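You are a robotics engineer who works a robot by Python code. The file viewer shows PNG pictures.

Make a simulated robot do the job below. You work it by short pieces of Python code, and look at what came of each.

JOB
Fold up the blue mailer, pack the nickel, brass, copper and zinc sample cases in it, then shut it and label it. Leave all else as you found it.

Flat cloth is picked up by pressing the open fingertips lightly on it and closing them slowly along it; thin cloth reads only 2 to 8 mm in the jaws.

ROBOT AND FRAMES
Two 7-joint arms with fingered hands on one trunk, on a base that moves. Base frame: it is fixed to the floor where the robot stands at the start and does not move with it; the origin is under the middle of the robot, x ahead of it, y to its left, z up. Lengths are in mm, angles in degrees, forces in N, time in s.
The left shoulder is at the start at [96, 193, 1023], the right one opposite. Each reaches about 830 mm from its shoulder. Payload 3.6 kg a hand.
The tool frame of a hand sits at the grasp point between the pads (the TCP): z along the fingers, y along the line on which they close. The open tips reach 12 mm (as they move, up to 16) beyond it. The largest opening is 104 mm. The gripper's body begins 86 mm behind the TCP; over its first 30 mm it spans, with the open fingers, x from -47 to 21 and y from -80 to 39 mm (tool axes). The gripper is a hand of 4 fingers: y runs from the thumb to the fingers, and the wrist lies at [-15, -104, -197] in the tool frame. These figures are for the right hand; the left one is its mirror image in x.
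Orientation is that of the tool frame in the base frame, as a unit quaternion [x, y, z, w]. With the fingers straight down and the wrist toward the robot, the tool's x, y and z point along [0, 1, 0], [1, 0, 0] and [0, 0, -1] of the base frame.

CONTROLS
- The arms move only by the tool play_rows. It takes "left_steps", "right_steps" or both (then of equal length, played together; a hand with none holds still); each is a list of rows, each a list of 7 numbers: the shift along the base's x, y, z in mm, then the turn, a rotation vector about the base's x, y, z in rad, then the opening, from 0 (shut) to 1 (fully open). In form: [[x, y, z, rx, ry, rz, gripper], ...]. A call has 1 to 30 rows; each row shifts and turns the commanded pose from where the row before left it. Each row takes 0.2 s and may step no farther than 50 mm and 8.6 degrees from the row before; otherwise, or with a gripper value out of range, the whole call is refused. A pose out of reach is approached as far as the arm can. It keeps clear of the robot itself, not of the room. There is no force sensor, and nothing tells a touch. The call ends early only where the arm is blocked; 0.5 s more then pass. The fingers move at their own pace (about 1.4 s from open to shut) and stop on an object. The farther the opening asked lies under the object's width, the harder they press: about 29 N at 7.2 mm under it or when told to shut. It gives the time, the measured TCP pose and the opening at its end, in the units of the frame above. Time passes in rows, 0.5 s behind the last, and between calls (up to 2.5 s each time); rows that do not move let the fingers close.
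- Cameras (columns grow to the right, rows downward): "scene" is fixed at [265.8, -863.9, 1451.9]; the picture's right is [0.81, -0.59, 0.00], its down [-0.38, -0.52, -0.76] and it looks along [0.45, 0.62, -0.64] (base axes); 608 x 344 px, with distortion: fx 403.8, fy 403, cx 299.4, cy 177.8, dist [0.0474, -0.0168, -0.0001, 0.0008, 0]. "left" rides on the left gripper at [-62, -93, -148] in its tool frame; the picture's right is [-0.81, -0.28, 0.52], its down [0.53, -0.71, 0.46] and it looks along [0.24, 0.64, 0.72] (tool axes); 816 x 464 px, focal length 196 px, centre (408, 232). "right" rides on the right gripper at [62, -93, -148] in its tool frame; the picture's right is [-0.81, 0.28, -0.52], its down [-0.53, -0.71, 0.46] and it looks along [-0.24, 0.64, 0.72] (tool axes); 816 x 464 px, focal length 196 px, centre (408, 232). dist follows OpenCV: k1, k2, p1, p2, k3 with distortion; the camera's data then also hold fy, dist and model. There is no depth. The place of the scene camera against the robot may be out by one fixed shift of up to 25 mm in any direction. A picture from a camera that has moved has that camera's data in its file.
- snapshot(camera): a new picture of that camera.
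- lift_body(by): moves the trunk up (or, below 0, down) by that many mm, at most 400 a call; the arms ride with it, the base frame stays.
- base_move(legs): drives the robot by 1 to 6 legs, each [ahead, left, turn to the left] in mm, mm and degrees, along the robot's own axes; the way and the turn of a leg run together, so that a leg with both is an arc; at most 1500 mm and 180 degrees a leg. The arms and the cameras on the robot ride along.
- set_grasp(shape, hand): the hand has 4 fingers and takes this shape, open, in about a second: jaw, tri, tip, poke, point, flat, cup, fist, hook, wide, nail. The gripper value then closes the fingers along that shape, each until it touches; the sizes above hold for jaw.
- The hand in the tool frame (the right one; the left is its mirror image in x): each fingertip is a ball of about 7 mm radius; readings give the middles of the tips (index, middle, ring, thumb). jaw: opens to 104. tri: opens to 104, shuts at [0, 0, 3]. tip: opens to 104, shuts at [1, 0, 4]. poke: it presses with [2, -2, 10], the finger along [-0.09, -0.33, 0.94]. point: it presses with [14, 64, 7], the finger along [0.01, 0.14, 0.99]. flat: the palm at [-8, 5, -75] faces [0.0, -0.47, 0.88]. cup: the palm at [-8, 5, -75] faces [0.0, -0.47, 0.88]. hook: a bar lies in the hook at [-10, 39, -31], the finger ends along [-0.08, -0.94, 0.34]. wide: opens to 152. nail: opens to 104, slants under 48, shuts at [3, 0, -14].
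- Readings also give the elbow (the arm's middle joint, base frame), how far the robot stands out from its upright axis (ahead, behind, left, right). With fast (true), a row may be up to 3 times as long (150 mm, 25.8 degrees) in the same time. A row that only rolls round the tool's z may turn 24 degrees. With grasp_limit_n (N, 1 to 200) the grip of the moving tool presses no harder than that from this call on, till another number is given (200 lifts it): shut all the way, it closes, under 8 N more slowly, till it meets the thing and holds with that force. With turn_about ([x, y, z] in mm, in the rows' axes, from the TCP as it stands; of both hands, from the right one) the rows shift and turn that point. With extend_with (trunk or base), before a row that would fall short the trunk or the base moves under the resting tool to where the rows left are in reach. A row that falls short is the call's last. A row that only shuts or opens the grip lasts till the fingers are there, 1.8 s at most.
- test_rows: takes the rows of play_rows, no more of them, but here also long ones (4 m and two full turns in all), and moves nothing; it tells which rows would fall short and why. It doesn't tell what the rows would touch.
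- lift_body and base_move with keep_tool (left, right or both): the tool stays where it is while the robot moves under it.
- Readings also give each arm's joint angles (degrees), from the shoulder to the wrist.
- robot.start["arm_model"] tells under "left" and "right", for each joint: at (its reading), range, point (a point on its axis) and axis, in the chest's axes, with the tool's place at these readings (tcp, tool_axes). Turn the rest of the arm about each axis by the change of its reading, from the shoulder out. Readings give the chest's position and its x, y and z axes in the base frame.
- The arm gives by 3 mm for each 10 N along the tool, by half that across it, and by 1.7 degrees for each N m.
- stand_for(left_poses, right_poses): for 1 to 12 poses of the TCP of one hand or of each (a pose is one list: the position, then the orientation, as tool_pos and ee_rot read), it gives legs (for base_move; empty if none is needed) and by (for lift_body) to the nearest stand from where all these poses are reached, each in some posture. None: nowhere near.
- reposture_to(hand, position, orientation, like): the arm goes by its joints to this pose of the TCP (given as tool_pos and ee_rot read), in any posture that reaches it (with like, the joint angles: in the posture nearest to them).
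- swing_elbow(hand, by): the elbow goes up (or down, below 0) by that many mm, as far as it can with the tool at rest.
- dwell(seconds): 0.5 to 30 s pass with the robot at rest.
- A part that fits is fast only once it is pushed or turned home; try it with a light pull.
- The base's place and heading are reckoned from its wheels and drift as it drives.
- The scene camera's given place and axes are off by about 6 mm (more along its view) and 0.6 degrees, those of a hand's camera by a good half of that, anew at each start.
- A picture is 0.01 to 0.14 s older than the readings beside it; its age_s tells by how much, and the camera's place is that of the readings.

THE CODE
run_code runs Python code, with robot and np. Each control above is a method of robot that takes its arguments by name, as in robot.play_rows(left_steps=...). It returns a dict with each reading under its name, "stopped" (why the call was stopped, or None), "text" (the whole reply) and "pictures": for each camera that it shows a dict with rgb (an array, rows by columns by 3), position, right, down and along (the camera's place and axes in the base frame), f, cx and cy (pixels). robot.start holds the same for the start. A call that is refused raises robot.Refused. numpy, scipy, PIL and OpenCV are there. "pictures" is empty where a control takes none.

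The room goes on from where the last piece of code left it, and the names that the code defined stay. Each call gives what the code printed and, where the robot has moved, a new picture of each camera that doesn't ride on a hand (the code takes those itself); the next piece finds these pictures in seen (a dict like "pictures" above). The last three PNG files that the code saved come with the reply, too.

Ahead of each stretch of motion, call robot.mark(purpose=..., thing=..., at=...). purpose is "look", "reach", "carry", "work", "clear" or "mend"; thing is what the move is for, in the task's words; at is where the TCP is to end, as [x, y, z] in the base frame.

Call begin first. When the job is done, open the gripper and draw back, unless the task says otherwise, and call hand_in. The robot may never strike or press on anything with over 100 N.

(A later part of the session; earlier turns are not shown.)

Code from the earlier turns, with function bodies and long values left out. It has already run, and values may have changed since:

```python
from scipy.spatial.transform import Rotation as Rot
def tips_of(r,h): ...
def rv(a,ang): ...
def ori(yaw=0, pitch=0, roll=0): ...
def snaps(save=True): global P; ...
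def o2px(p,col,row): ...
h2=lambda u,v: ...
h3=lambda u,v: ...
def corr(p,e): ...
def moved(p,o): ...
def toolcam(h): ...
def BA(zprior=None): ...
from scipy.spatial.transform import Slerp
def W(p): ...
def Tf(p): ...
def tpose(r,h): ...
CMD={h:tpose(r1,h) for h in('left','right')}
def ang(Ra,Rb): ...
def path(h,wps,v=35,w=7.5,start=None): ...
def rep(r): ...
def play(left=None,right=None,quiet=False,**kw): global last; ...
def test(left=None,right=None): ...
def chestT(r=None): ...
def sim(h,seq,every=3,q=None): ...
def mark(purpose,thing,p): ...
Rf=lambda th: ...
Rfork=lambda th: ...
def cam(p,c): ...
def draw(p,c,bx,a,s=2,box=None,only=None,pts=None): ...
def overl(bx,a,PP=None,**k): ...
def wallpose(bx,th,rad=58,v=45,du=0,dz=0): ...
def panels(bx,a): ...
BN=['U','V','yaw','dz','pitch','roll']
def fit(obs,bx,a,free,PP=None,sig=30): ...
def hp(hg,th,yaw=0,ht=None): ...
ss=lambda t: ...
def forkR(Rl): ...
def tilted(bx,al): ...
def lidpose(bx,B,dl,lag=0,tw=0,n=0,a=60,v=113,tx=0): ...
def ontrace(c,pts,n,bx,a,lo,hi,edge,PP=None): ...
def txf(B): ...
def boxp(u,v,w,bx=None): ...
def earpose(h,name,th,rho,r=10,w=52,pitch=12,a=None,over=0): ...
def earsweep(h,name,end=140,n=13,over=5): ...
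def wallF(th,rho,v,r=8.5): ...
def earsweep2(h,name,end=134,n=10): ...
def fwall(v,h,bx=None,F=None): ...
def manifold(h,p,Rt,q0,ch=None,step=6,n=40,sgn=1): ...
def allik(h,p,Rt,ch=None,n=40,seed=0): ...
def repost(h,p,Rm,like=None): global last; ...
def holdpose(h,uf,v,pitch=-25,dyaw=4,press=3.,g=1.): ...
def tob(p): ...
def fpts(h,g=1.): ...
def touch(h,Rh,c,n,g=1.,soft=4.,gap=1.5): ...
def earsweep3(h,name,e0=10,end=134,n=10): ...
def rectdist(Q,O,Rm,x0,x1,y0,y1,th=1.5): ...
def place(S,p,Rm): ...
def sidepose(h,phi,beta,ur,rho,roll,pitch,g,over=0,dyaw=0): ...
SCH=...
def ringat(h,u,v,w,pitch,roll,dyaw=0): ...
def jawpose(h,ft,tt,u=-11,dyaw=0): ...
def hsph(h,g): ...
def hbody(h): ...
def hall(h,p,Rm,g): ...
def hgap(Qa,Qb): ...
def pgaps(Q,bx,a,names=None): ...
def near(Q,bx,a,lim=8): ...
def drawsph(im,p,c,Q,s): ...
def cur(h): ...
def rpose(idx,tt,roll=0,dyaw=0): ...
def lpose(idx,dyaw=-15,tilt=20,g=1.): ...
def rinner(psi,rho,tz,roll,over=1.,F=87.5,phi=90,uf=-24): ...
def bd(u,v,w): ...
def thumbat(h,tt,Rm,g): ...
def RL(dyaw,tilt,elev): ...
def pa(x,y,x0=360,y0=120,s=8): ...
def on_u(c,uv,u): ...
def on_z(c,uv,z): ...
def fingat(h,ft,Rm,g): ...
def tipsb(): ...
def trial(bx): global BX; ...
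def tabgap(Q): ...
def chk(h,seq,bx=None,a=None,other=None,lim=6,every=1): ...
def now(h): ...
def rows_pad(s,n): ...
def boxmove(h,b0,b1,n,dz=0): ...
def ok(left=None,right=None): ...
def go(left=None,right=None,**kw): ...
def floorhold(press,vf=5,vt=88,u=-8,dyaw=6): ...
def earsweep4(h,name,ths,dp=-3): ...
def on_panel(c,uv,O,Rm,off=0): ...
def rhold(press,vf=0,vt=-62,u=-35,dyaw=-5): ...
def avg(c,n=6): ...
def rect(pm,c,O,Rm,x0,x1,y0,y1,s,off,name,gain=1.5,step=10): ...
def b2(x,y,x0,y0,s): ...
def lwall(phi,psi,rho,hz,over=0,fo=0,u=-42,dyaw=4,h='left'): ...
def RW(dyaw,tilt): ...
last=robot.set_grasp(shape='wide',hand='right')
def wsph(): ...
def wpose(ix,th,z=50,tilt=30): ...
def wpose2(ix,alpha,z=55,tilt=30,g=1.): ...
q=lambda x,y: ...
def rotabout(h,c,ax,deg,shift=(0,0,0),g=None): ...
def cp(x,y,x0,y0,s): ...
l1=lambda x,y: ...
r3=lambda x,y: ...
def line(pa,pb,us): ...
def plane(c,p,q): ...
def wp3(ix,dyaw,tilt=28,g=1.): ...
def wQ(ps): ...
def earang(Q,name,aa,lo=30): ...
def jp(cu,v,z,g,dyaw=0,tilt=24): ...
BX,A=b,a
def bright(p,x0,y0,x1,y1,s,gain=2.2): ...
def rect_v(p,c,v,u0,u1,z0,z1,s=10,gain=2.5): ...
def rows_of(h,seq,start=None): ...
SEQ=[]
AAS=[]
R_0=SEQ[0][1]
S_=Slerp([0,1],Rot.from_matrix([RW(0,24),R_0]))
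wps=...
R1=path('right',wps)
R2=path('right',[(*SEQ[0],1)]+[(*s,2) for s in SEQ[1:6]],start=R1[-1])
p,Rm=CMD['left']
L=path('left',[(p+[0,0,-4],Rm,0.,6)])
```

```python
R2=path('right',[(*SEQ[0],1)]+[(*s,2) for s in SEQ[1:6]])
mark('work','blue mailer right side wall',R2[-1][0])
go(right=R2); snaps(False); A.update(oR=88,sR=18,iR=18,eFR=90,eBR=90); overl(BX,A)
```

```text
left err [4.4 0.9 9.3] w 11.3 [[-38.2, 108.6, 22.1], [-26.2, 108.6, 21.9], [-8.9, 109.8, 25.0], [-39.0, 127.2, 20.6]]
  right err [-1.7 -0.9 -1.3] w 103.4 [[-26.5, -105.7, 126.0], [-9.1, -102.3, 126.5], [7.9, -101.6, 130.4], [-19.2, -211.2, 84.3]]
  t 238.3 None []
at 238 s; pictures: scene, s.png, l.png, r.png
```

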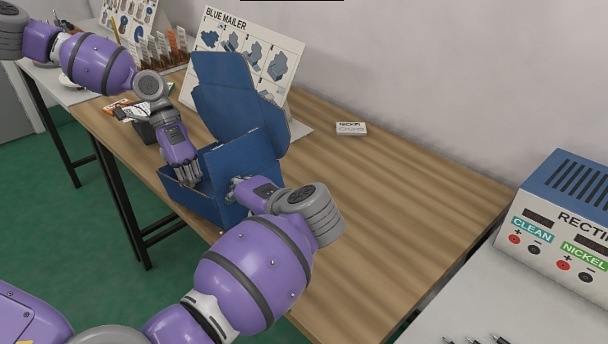

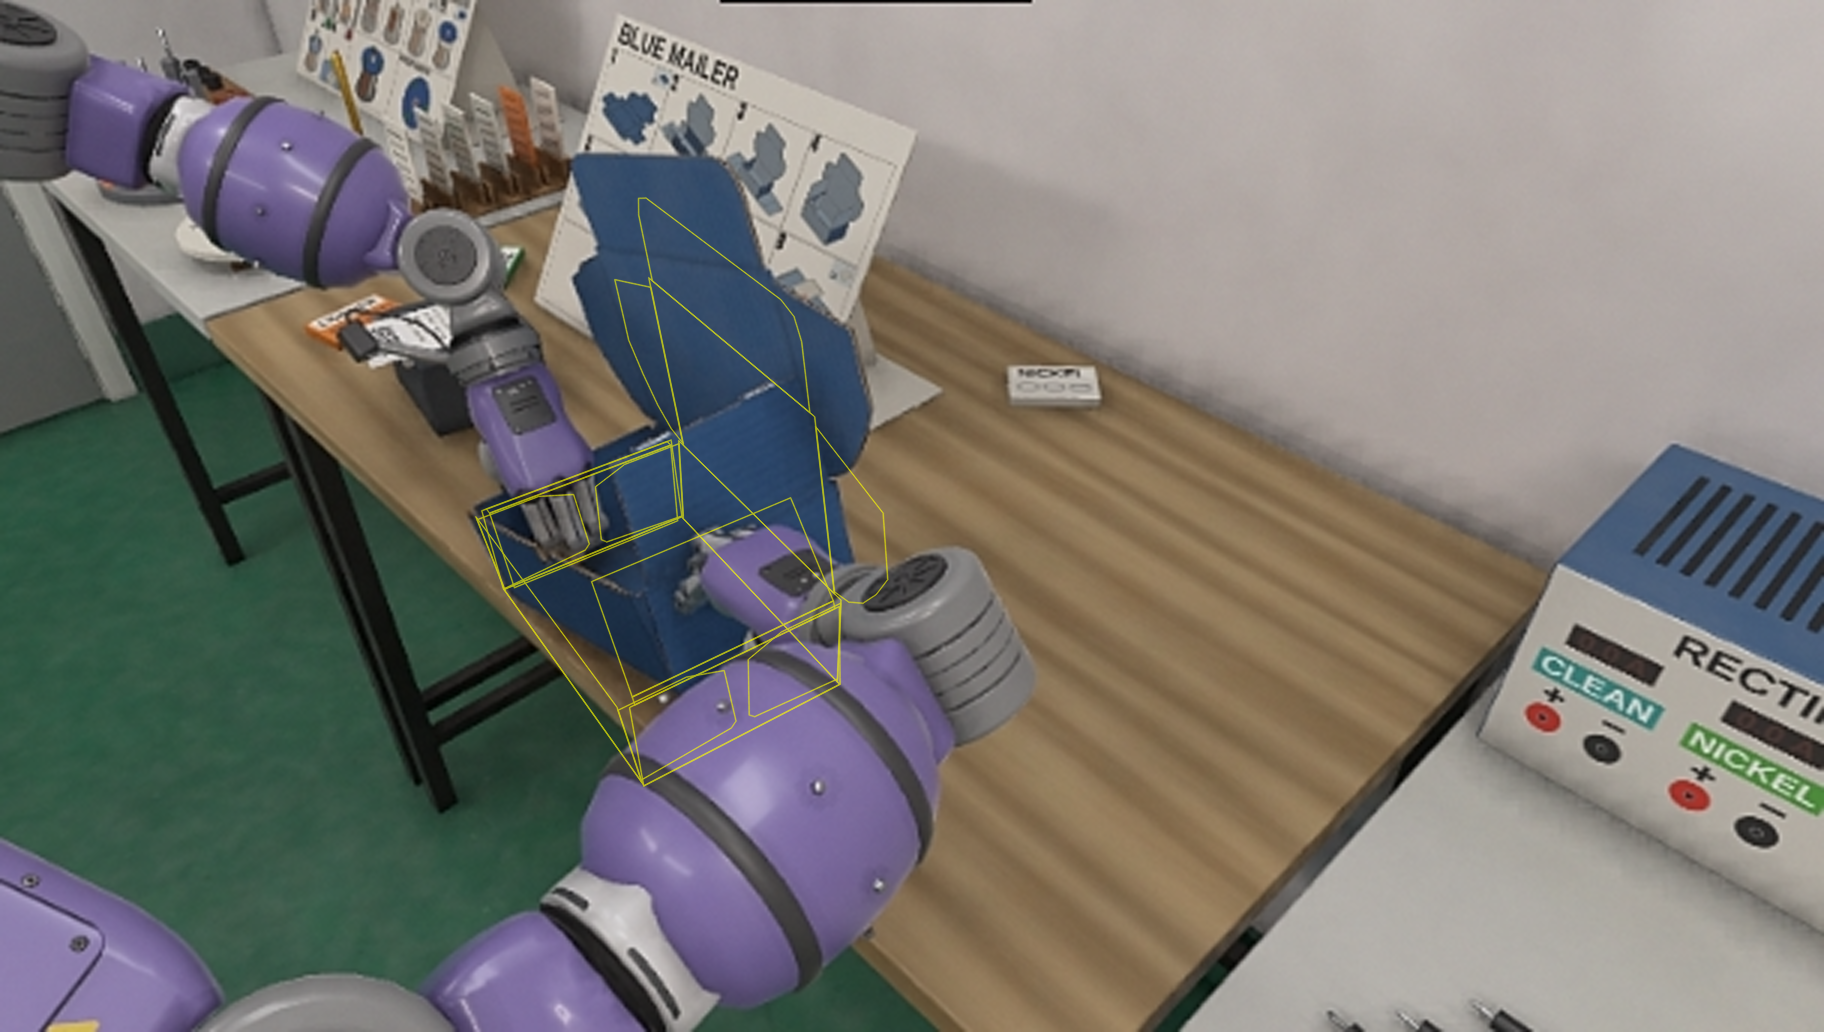

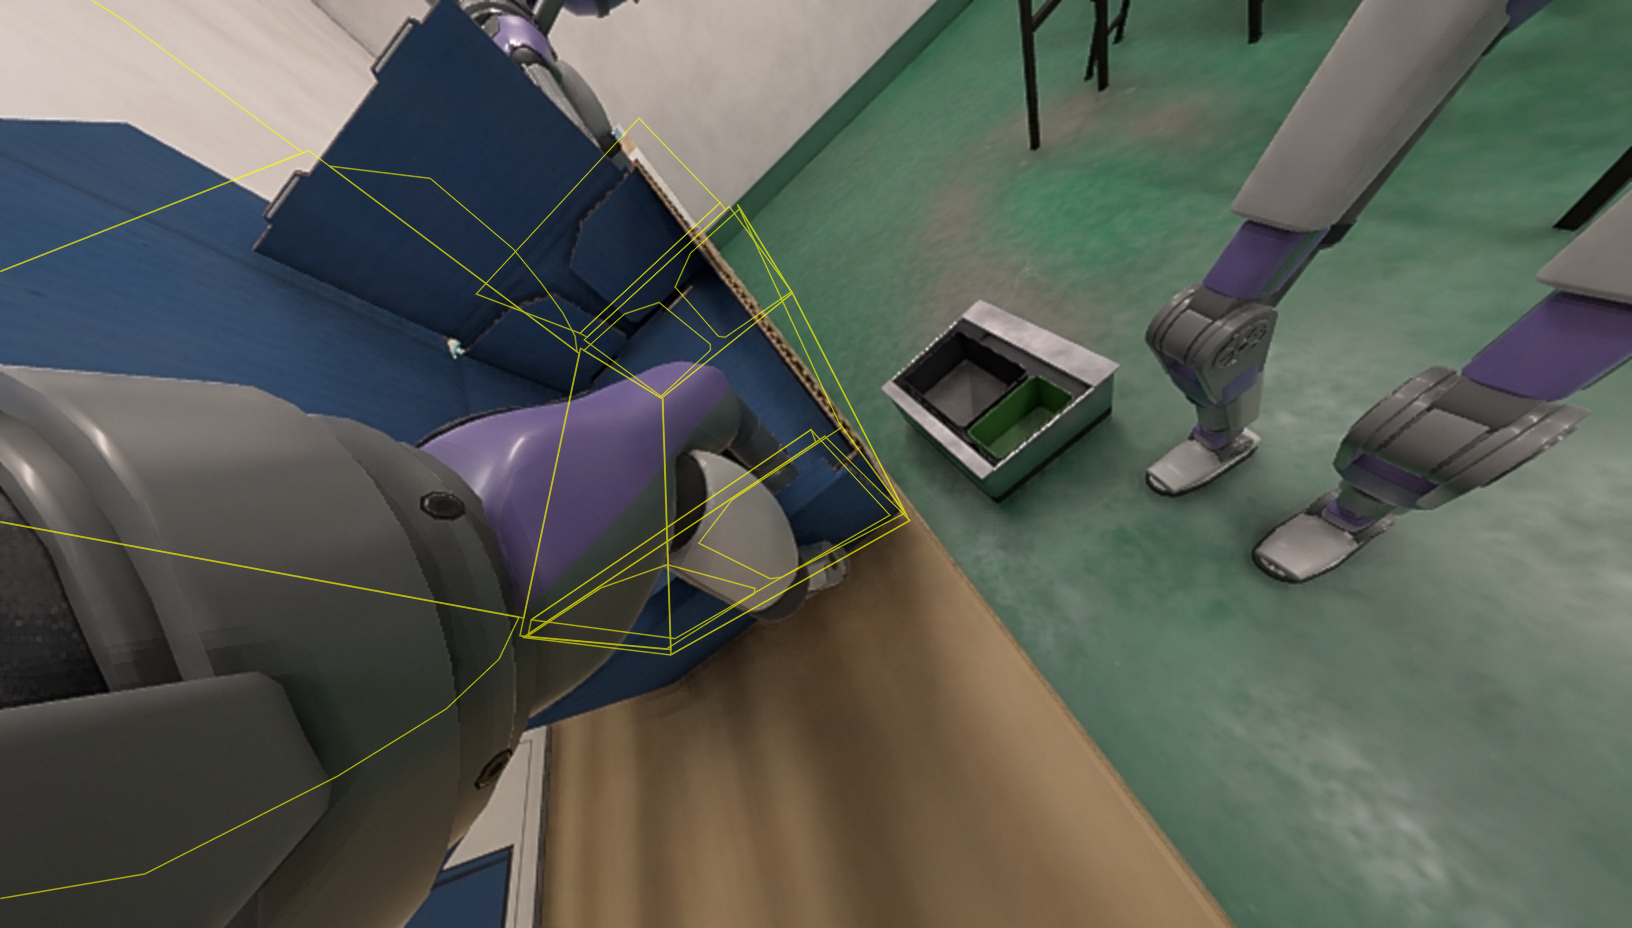

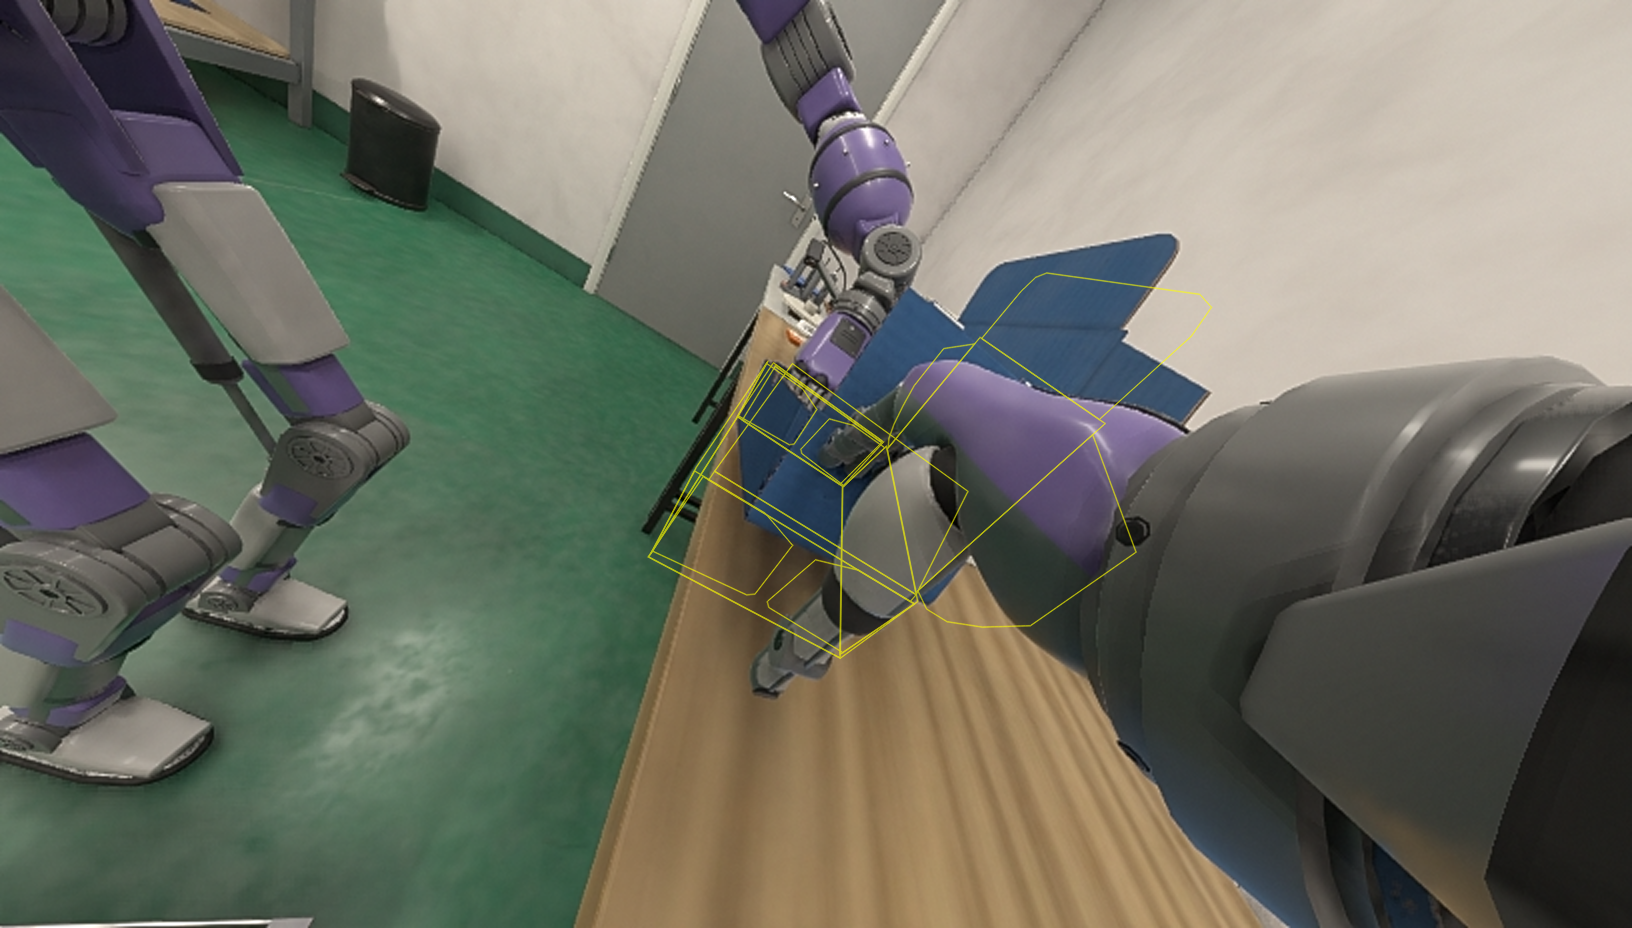

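```python
pl=panels(BX,A)[0]
for n in ['oR','iR','eFR','eBR']: print(n,tob(pl[n]).round().tolist())
obs=[('left','oL',0,(908,520)),('left','oL',3,(680,684)),('left','F',2,(858,450)),('left','F',3,(636,162)),('left','iR',2,(252,247)),('left','B',3,(462,355)),
('left','iR',(-40.2,-76),(394,42)),('left','iR',(40.2,-76),(282,193)),
('right','base',0,(746,518)),('right','iR',1,(910,288)),('right','lid',3,(1127,331)),('right','lid',2,(961,324)),('right','base',1,(740,420)),
('scene','iR',1,(613,467)),('scene','iR',2,(797,374)),('scene','F',2,(473,513)),('scene','F',3,(643,596)),('scene','lid',2,(596,251)),('scene','lid',3,(771,270)),('scene','B',3,(836,480))]
b0_=[85,55,2,25,0,-12]; a0=dict(A,oR=65,sR=8,iR=8)
b,a=fit(obs,b0_,a0,BN+['F','B','lid','oR','sR','iR'],sig=60)
overl(b,a)
```

```text
oR [[-77.0, -117.0, 3.0], [-77.0, -120.0, 81.0], [77.0, -120.0, 81.0], [77.0, -117.0, 3.0]]
iR [[-73.0, -119.0, 86.0], [-70.0, -77.0, 149.0], [70.0, -77.0, 149.0], [73.0, -119.0, 86.0]]
eFR [[-77.0, -115.0, 6.0], [-9.0, -115.0, 11.0], [-5.0, -115.0, 16.0], [-9.0, -115.0, 67.0], [-35.0, -115.0, 77.0], [-83.0, -115.0, 77.0]]
eBR [[77.0, -115.0, 6.0], [9.0, -115.0, 11.0], [5.0, -115.0, 15.0], [9.0, -115.0, 66.0], [35.0, -115.0, 77.0], [82.0, -115.0, 77.0]]
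fit [84.8, 52.5, 0.2, 31.2, -0.3, -15.2] {'F': 86.5, 'B': 87.3, 'lid': 4.3, 'oL': 90, 'wL': 0, 'eBL': 90, 'eFL': 90, 'sL': 90, 'iL': 90, 'eFR': 90, 'eBR': 90, 'oR': 89.8, 'sR': 1.0, 'iR': 0.4} res [6.0, 1.8, 0.4, 2.0, 1.4, 2.2, 1.5, 0.6, 1.5, 0.9, 4.3, 4.1, 2.6, 0.4, 1.5, 1.8, 2.7, 1.2, 1.3, 1.8]
at 238 s; pictures: s.png, l.png, r.png
```

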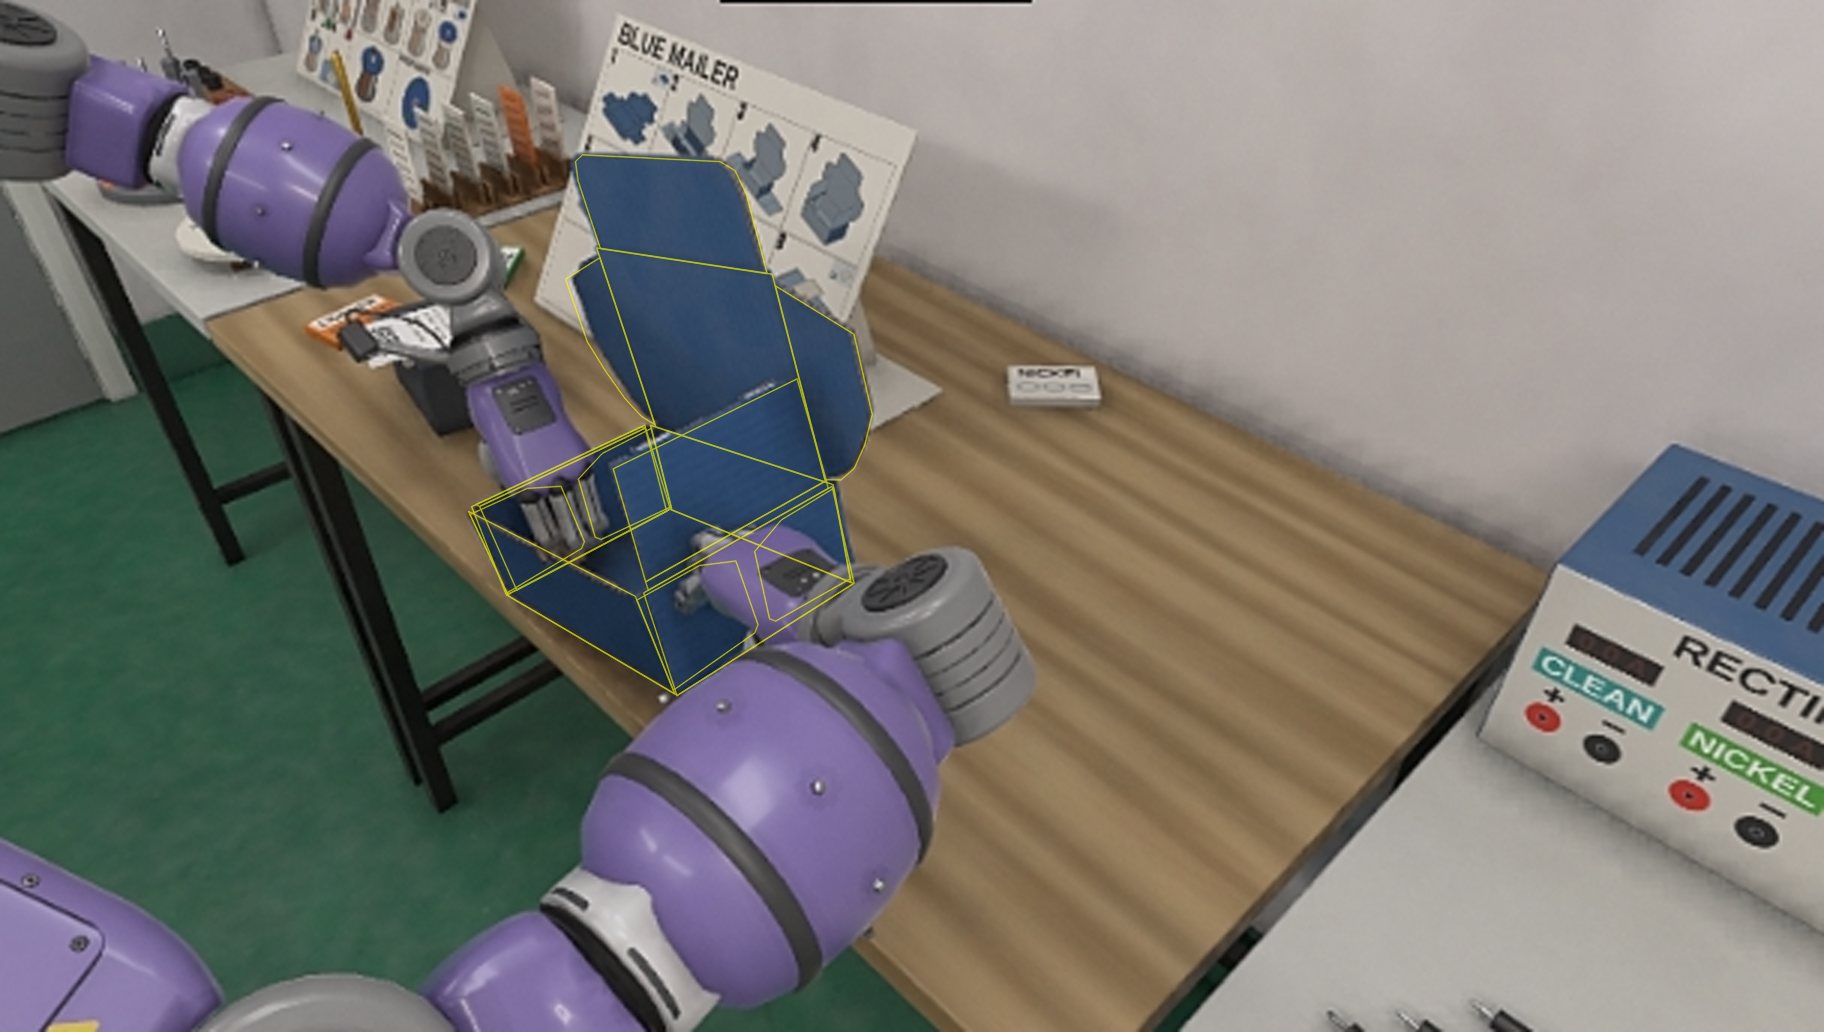

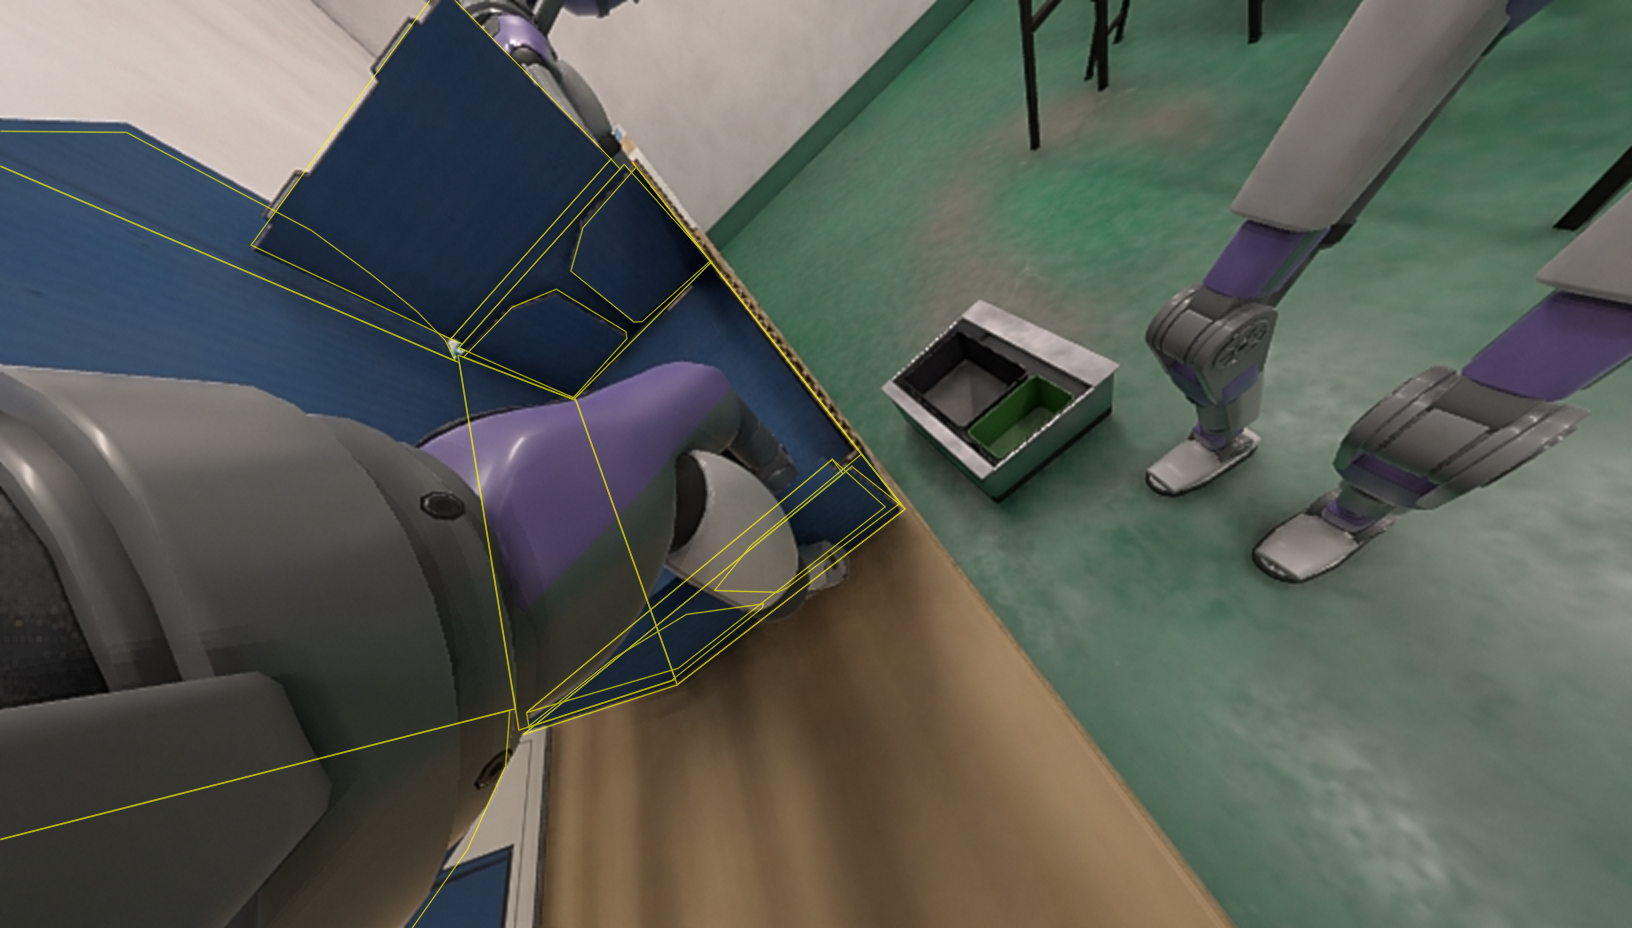

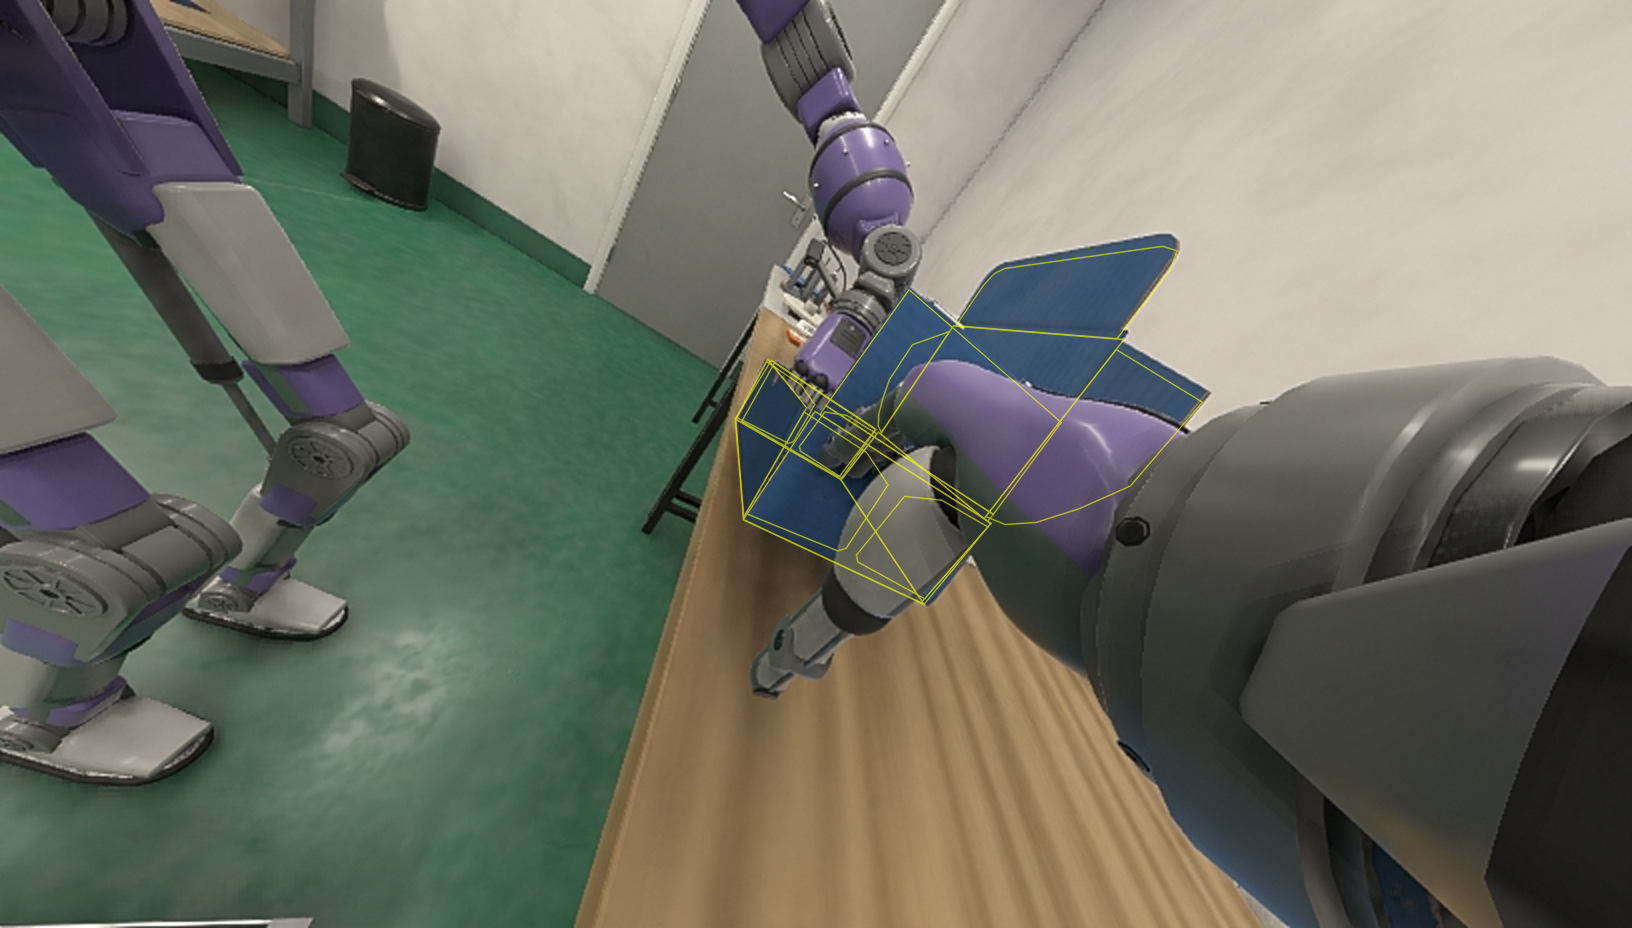

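```python
pl,fr=panels(b,a); O,Rm=fr['oR']; tp=Tf(tips_of(last,'right')); loc=(tp-O)@Rm; print('tips on oR',loc.round(1))
le=(pl['base'][1]+pl['base'][2])/2; print('left edge',le.round(1))
yaw=0.2; bflat=[le[0]+117.5*np.sin(np.radians(yaw)),le[1]-117.5,yaw,1.5,0,0]
def tilt_bx(t):
    r=np.radians(t); return [bflat[0],le[1]-117.5*np.cos(r),yaw,1.5+117.5*np.sin(r),0,-t]
BX=bflat; A=dict(a,sR=0,iR=0,oR=90)
off=CMD['right'][0]-tp[1]; R_c=CMD['right'][1]
wps=[]
for t,pitch in((10,20),(5,18),(-1.5,16)):
    O2,R2_=panels(tilt_bx(t),dict(A,oR=90))[1]['oR']; X=O2+R2_@loc[1]
    Rh=ori(yaw+90,pitch); ps=(X-Rh@[-11,59,4],Rh,1.); wps.append((*ps,2 if t==10 else 1)); Q=hall('right',*ps); print(tob(X).round(),near(Q,tilt_bx(t),A),round(tabgap(Q)))
Rr=path('right',wps)
p,Rl=CMD['left']; c=Tf(tips_of(last,'left'))[[0,1,3]].mean(0); Rz=rv([0,0,1],8)
pL=np.r_[(c+Rz@(p-c))[:2],p[2]]+[2.5,-2,0]
L=path('left',[(pL,Rz@Rl,0.,4)])
print(ok(L,Rr)); chk('left',L[-1:],lim=5)
```

```text
tips on oR [[ -59.7  -61.5  -11.2]
 [ -42.   -62.3  -10.6]
 [ -25.1  -65.7  -13.5]
 [ -68.1    6.1 -102.2]]
left edge [ 84.1 165.9   1.9]
[ -42. -114.  107.] {'eFR': 5.0, 'oR': 2.1, 'sR': 4.5, 'iR': 5.5} 60
[ -42. -122.   86.] {'eFR': 5.0, 'oR': 2.1, 'sR': 2.8, 'iR': 3.0} 43
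[ -42. -130.   59.] {'eFR': 3.8, 'oR': 0.5, 'sR': -0.3, 'iR': -0.3} 20
True
    left 0 {'base': -2.2, 'eFL': -1.3, 'oL': -4.0, 'sL': -4.0, 'iL': -4.4, 'table': 1.7}
at 238 s; pictures: scene
```

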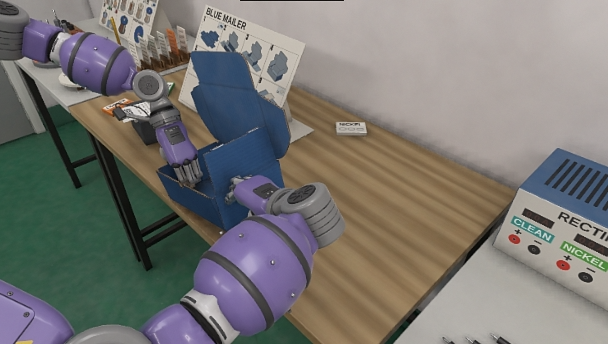

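```python
wps=[]
for t,pitch in((10,21),(5,20),(-1,19)):
    O2,R2_=panels(tilt_bx(t),dict(A,oR=90))[1]['oR']; X=O2+R2_@(loc[1]+[0,0,-1.5*(15-t)/15])
    Rh=ori(yaw+90,pitch); ps=(X-Rh@[-11,59,4],Rh,1.); wps.append((*ps,2 if t==10 else 1))
Rr=path('right',wps)
mark('mend','blue mailer',Rr[-1][0])
go(left=L,right=Rr); snaps(False); overl(BX,A)
```

```text
left err [ 0.4 -1.3  8.9] w 11.3 [[-38.9, 104.9, 19.8], [-27.3, 103.5, 20.4], [-10.2, 102.4, 22.8], [-38.3, 121.3, 20.8]]
  right err [-1.5 -0.7 -0.5] w 105.2 [[-61.4, -130.6, 63.0], [-43.2, -131.1, 61.4], [-27.0, -131.5, 64.1], [-54.0, -243.3, 23.4]]
  t 239.7 None []
at 240 s; pictures: scene, s.png, l.png, r.png
```

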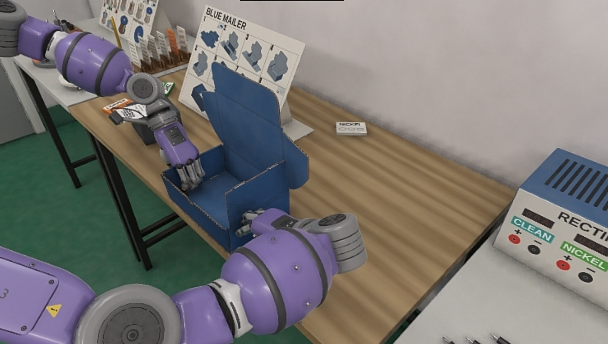

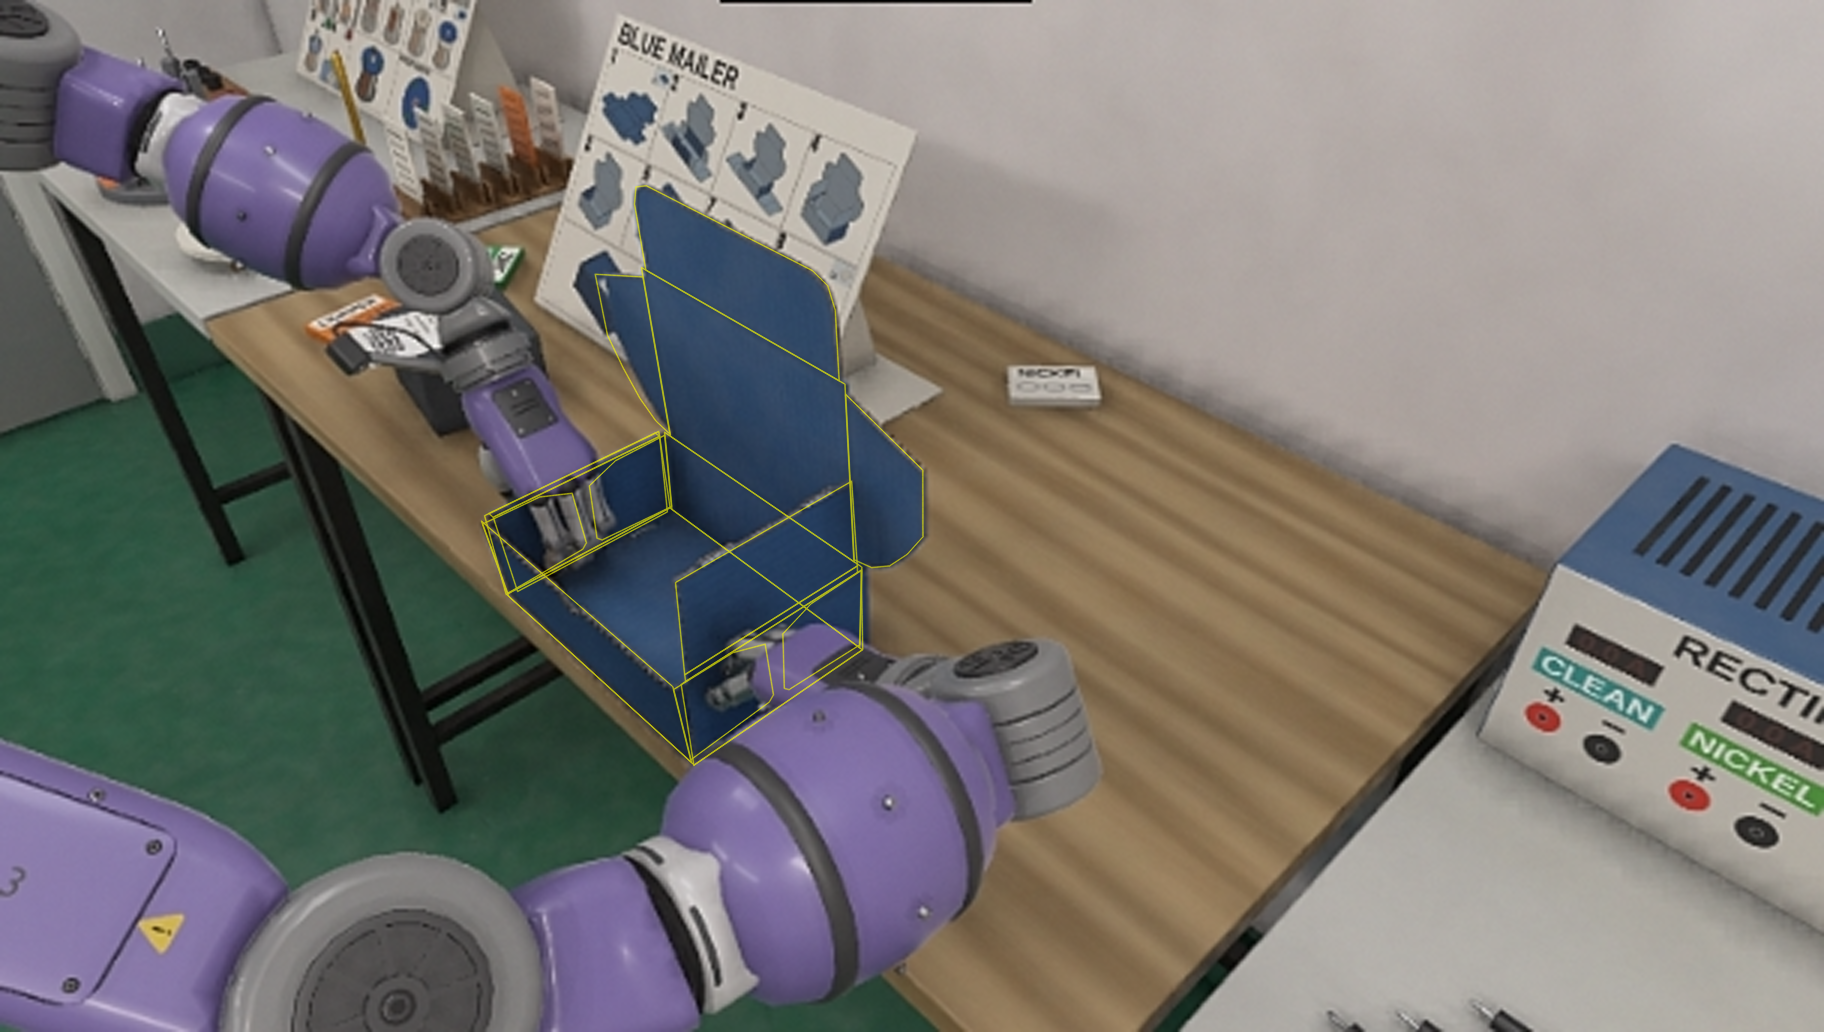

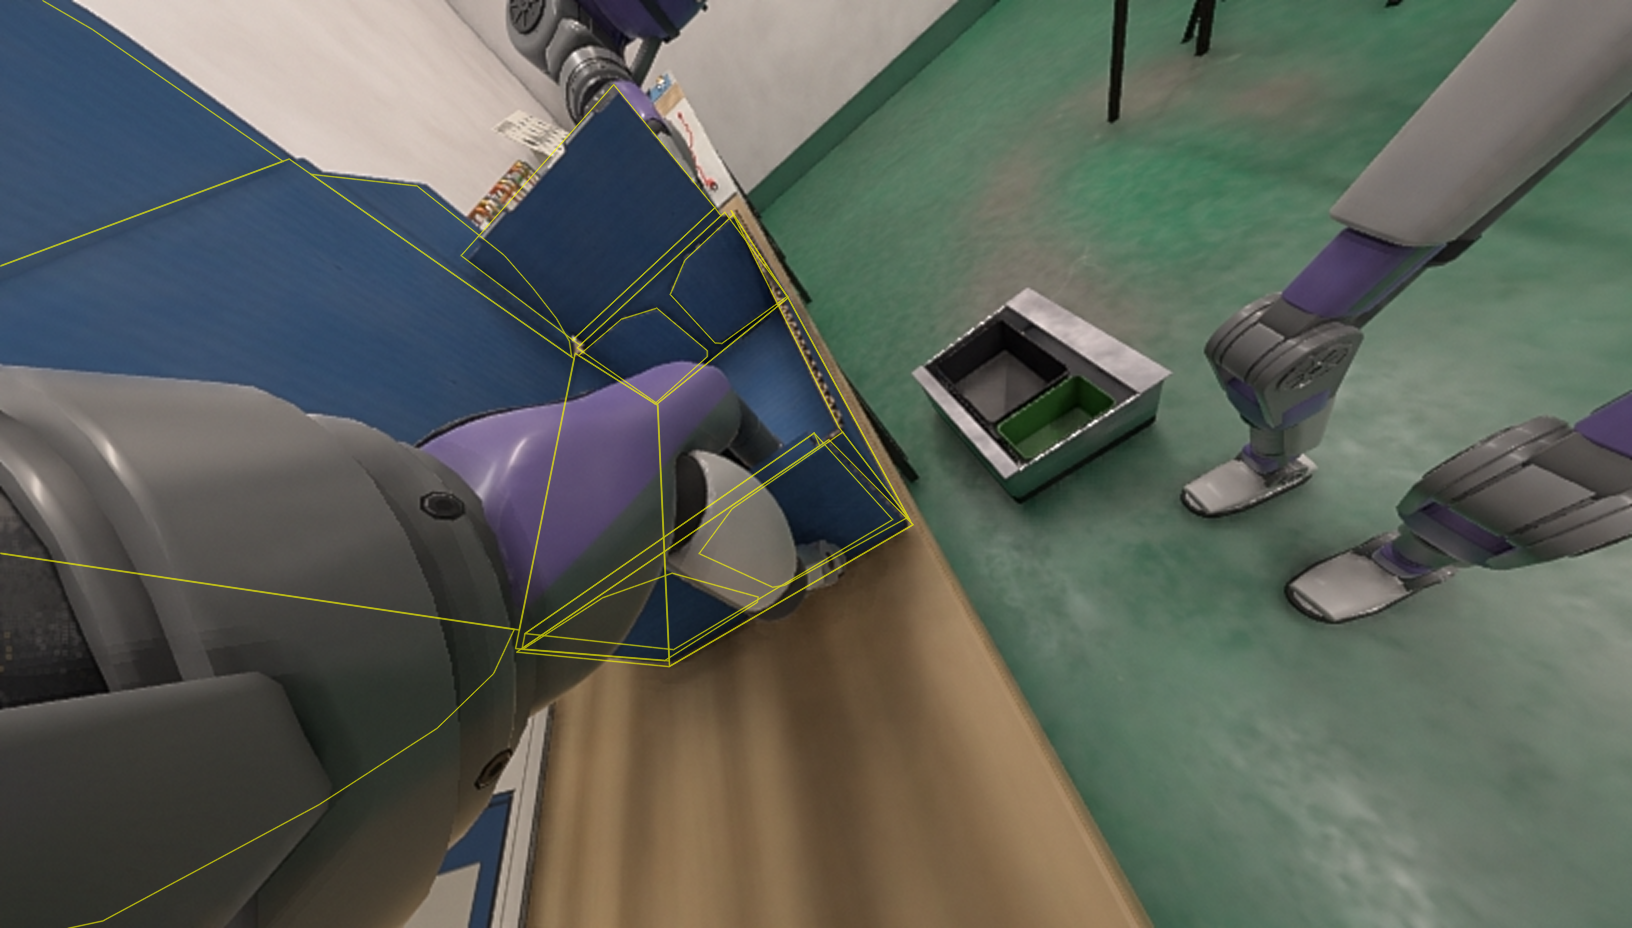

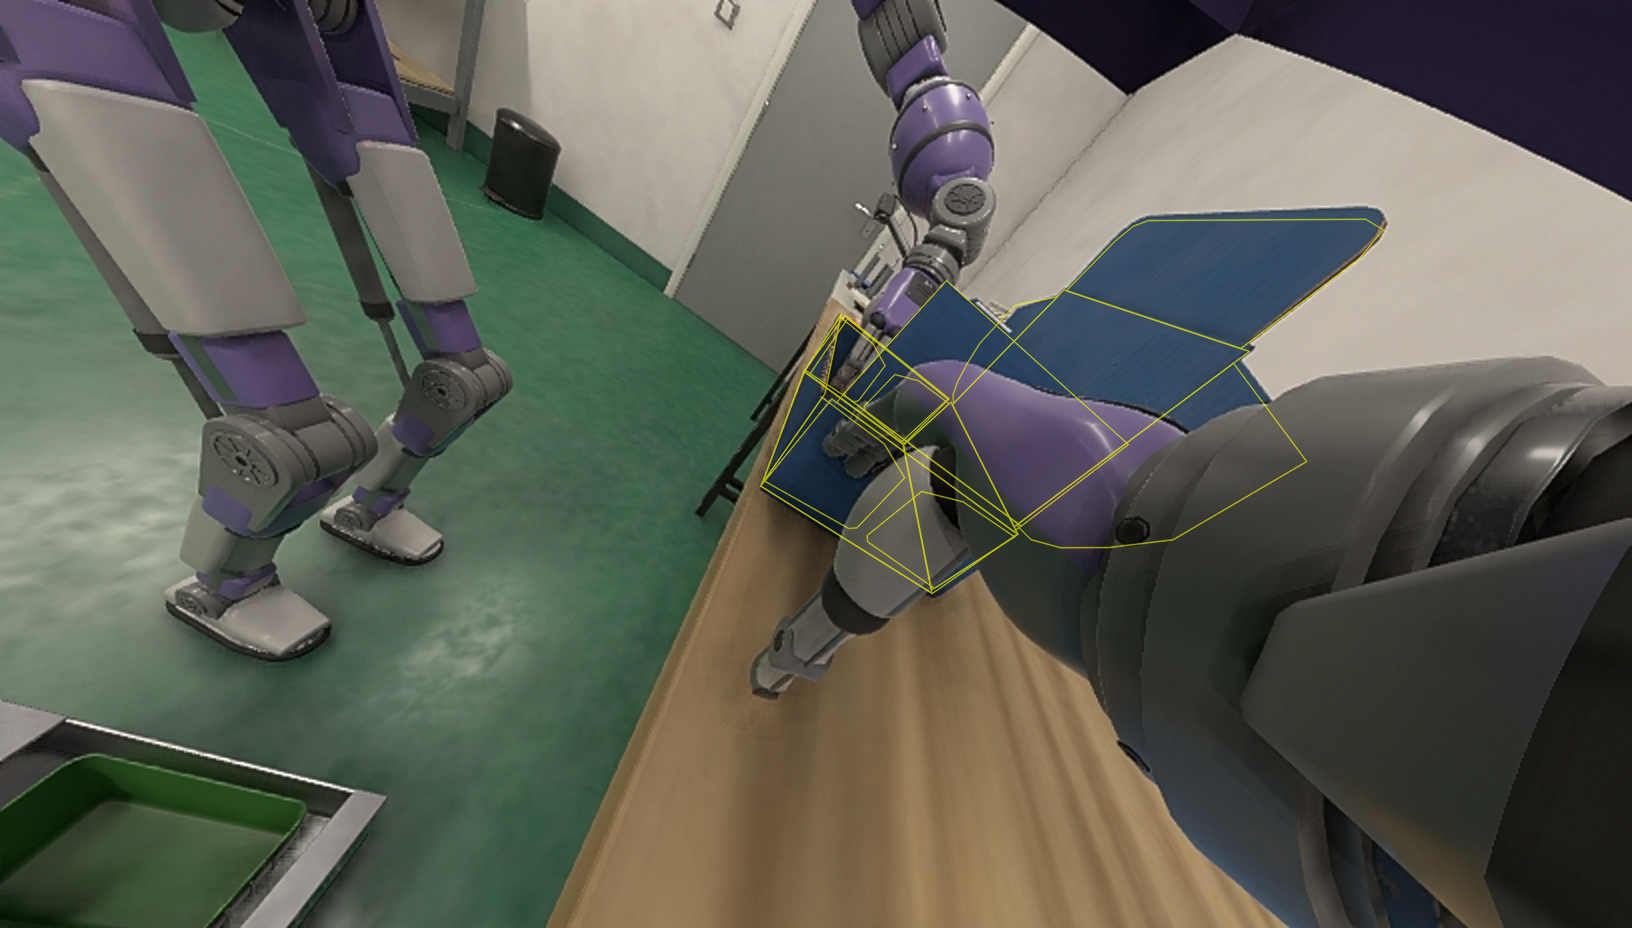

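```python
A.update(F=87.3,B=87,lid=4.5,wL=-6)
def sp2(phi,beta,rho,pitch,g,u=-12,over=0,dyaw=0):
    aa=dict(A,oR=phi,sR=beta/2,iR=beta/2); O,Rm=panels(BX,aa)[1]['iR']; n=-Rm[:,2]; Rh=ori(BX[2]+90+dyaw,pitch); S,nf=hsph('right',g)
    p0=O+Rm@[u,-rho,0]-Rh@S[35,:3]; t=60.
    for it in range(12): t-=min(pgaps(place(S[:nf],p0+n*t,Rh),BX,aa,['oR','sR','iR']).values())
    ps=(p0+n*(t-over),Rh,g); Q=place(S,ps[0],Rh); L_=(Q[:nf,:3]-O)@Rm; i=(np.abs(L_[:,2])-Q[:nf,3]).argmin()
    print(phi,beta,'tip',tob(Q[35,:3]).round().tolist(),'thumb',tob(Q[-1,:3]).round().tolist(),'contact rho',round(-L_[i,1]),'th gap',round(pgaps(Q[nf:],BX,aa,['oR'])['oR']),'tab',round(tabgap(hall('right',*ps))),{k:x for k,x in near(hall('right',*ps),BX,aa,12).items() if k[1:]!='R' or k=='wR'})
    return ps
SQ=[sp2(74,0,-20,21,.9,u=-38),sp2(57,2,-8,26,.85,u=-30),sp2(53,3,22,32,.9,u=-22),sp2(54,6,42,36,.9,u=-16),sp2(62,20,44,32,.9),sp2(70,40,46,28,.9),sp2(75,60,47,26,.85),sp2(79,85,48,24,.66)]
f1=lwall(90,180,46,55,over=1,u=-23,dyaw=0,h='right')
Rr=path('right',[(*s,2) for s in SQ]+[(*f1,2)]); print(len(Rr),ok(right=Rr)); print(last['text'])
```

```text
74 0 tip [-38.0, -150.0, 60.0] thumb [-49.0, -252.0, 22.0] contact rho 1 th gap 96 tab 14 {}
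57 2 tip [-30.0, -178.0, 55.0] thumb [-41.0, -272.0, 11.0] contact rho 48 th gap 102 tab 3 {}
53 3 tip [-22.0, -195.0, 78.0] thumb [-33.0, -288.0, 22.0] contact rho 47 th gap 120 tab 14 {}
54 6 tip [-16.0, -201.0, 100.0] thumb [-27.0, -289.0, 37.0] contact rho 64 th gap 121 tab 29 {}
62 20 tip [-12.0, -170.0, 120.0] thumb [-23.0, -263.0, 63.0] contact rho 44 th gap 101 tab 55 {}
70 40 tip [-12.0, -136.0, 128.0] thumb [-23.0, -233.0, 78.0] contact rho 46 th gap 80 tab 71 {}
75 60 tip [-12.0, -109.0, 123.0] thumb [-23.0, -202.0, 79.0] contact rho 47 th gap 56 tab 71 {}
79 85 tip [-12.0, -85.0, 106.0] thumb [-23.0, -163.0, 73.0] contact rho 48 th gap 22 tab 65 {}
90 180 thumb [ -23. -125.   58.] fing [-23. -68.  95.] g 0.51 pitch 33 {'eFR': 1.9, 'oR': -1.0, 'iR': -0.0}
NOT OK: right hand would fall short: row 5, 6, 7, 8 (row 5: the arm is stretched; short by 12.0 mm and 3.0 degrees; another posture of the arm reaches the last pose; with extend_with the robot looks for a place from which the rows are in reach)
right fingertips at the last pose, as now bent (base frame): [[498.0, -275.0, 910.0], [516.0, -272.0, 907.0], [533.0, -271.0, 911.0], [521.0, -373.0, 844.0]]
18 False
clock: 239.7
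left_tool_pos: [466.8, -118.0, 821.8]
left_ee_rot: [0.997, 0.074, 0.003, -0.006]
left_gripper_width: 11.3
left_shape: jaw
left_fingertips: [[-1.4, 8.7, 2.5], [10.2, 10.0, 2.0], [27.3, 11.0, -0.3], [-0.9, -7.7, 1.7]]
left_joint angles: [100.2, 30.2, -108.1, 78.0, -61.5, 39.0, 119.3]
left_elbow: [260.4, 138.2, 1151.0]
right_tool_pos: [496.4, -419.1, 844.4]
right_ee_rot: [-0.078, 0.983, 0.167, -0.01]
right_gripper_width: 105.2
right_shape: wide
right_fingertips: [[6.6, 60.6, 2.1], [-11.6, 59.6, 3.5], [-27.8, 60.0, 0.9], [-0.3, -58.8, 2.3]]
right_joint angles: [61.0, 40.1, -28.4, 55.3, 103.9, -91.2, -97.9]
right_elbow: [254.2, -575.3, 1043.1]
left joints allow a turn about the tool's z of: [70.0, -20.0]
right joints allow a turn about the tool's z of: [250.0, -80.0]
trunk travel left (down, up): [-451.0, 85.0]
robot x, y, heading: [-21.1, -221.9, 7.4]
stands out: [568.0, 260.0, 401.0, 503.0]
chest position: [11.1, -219.8, 1230.6]
chest axes: [[0.913, 0.119, -0.3903], [-0.1293, 0.9916, -0.0001], [0.387, 0.0506, 0.9207]]
at 240 s; pictures: scene
```

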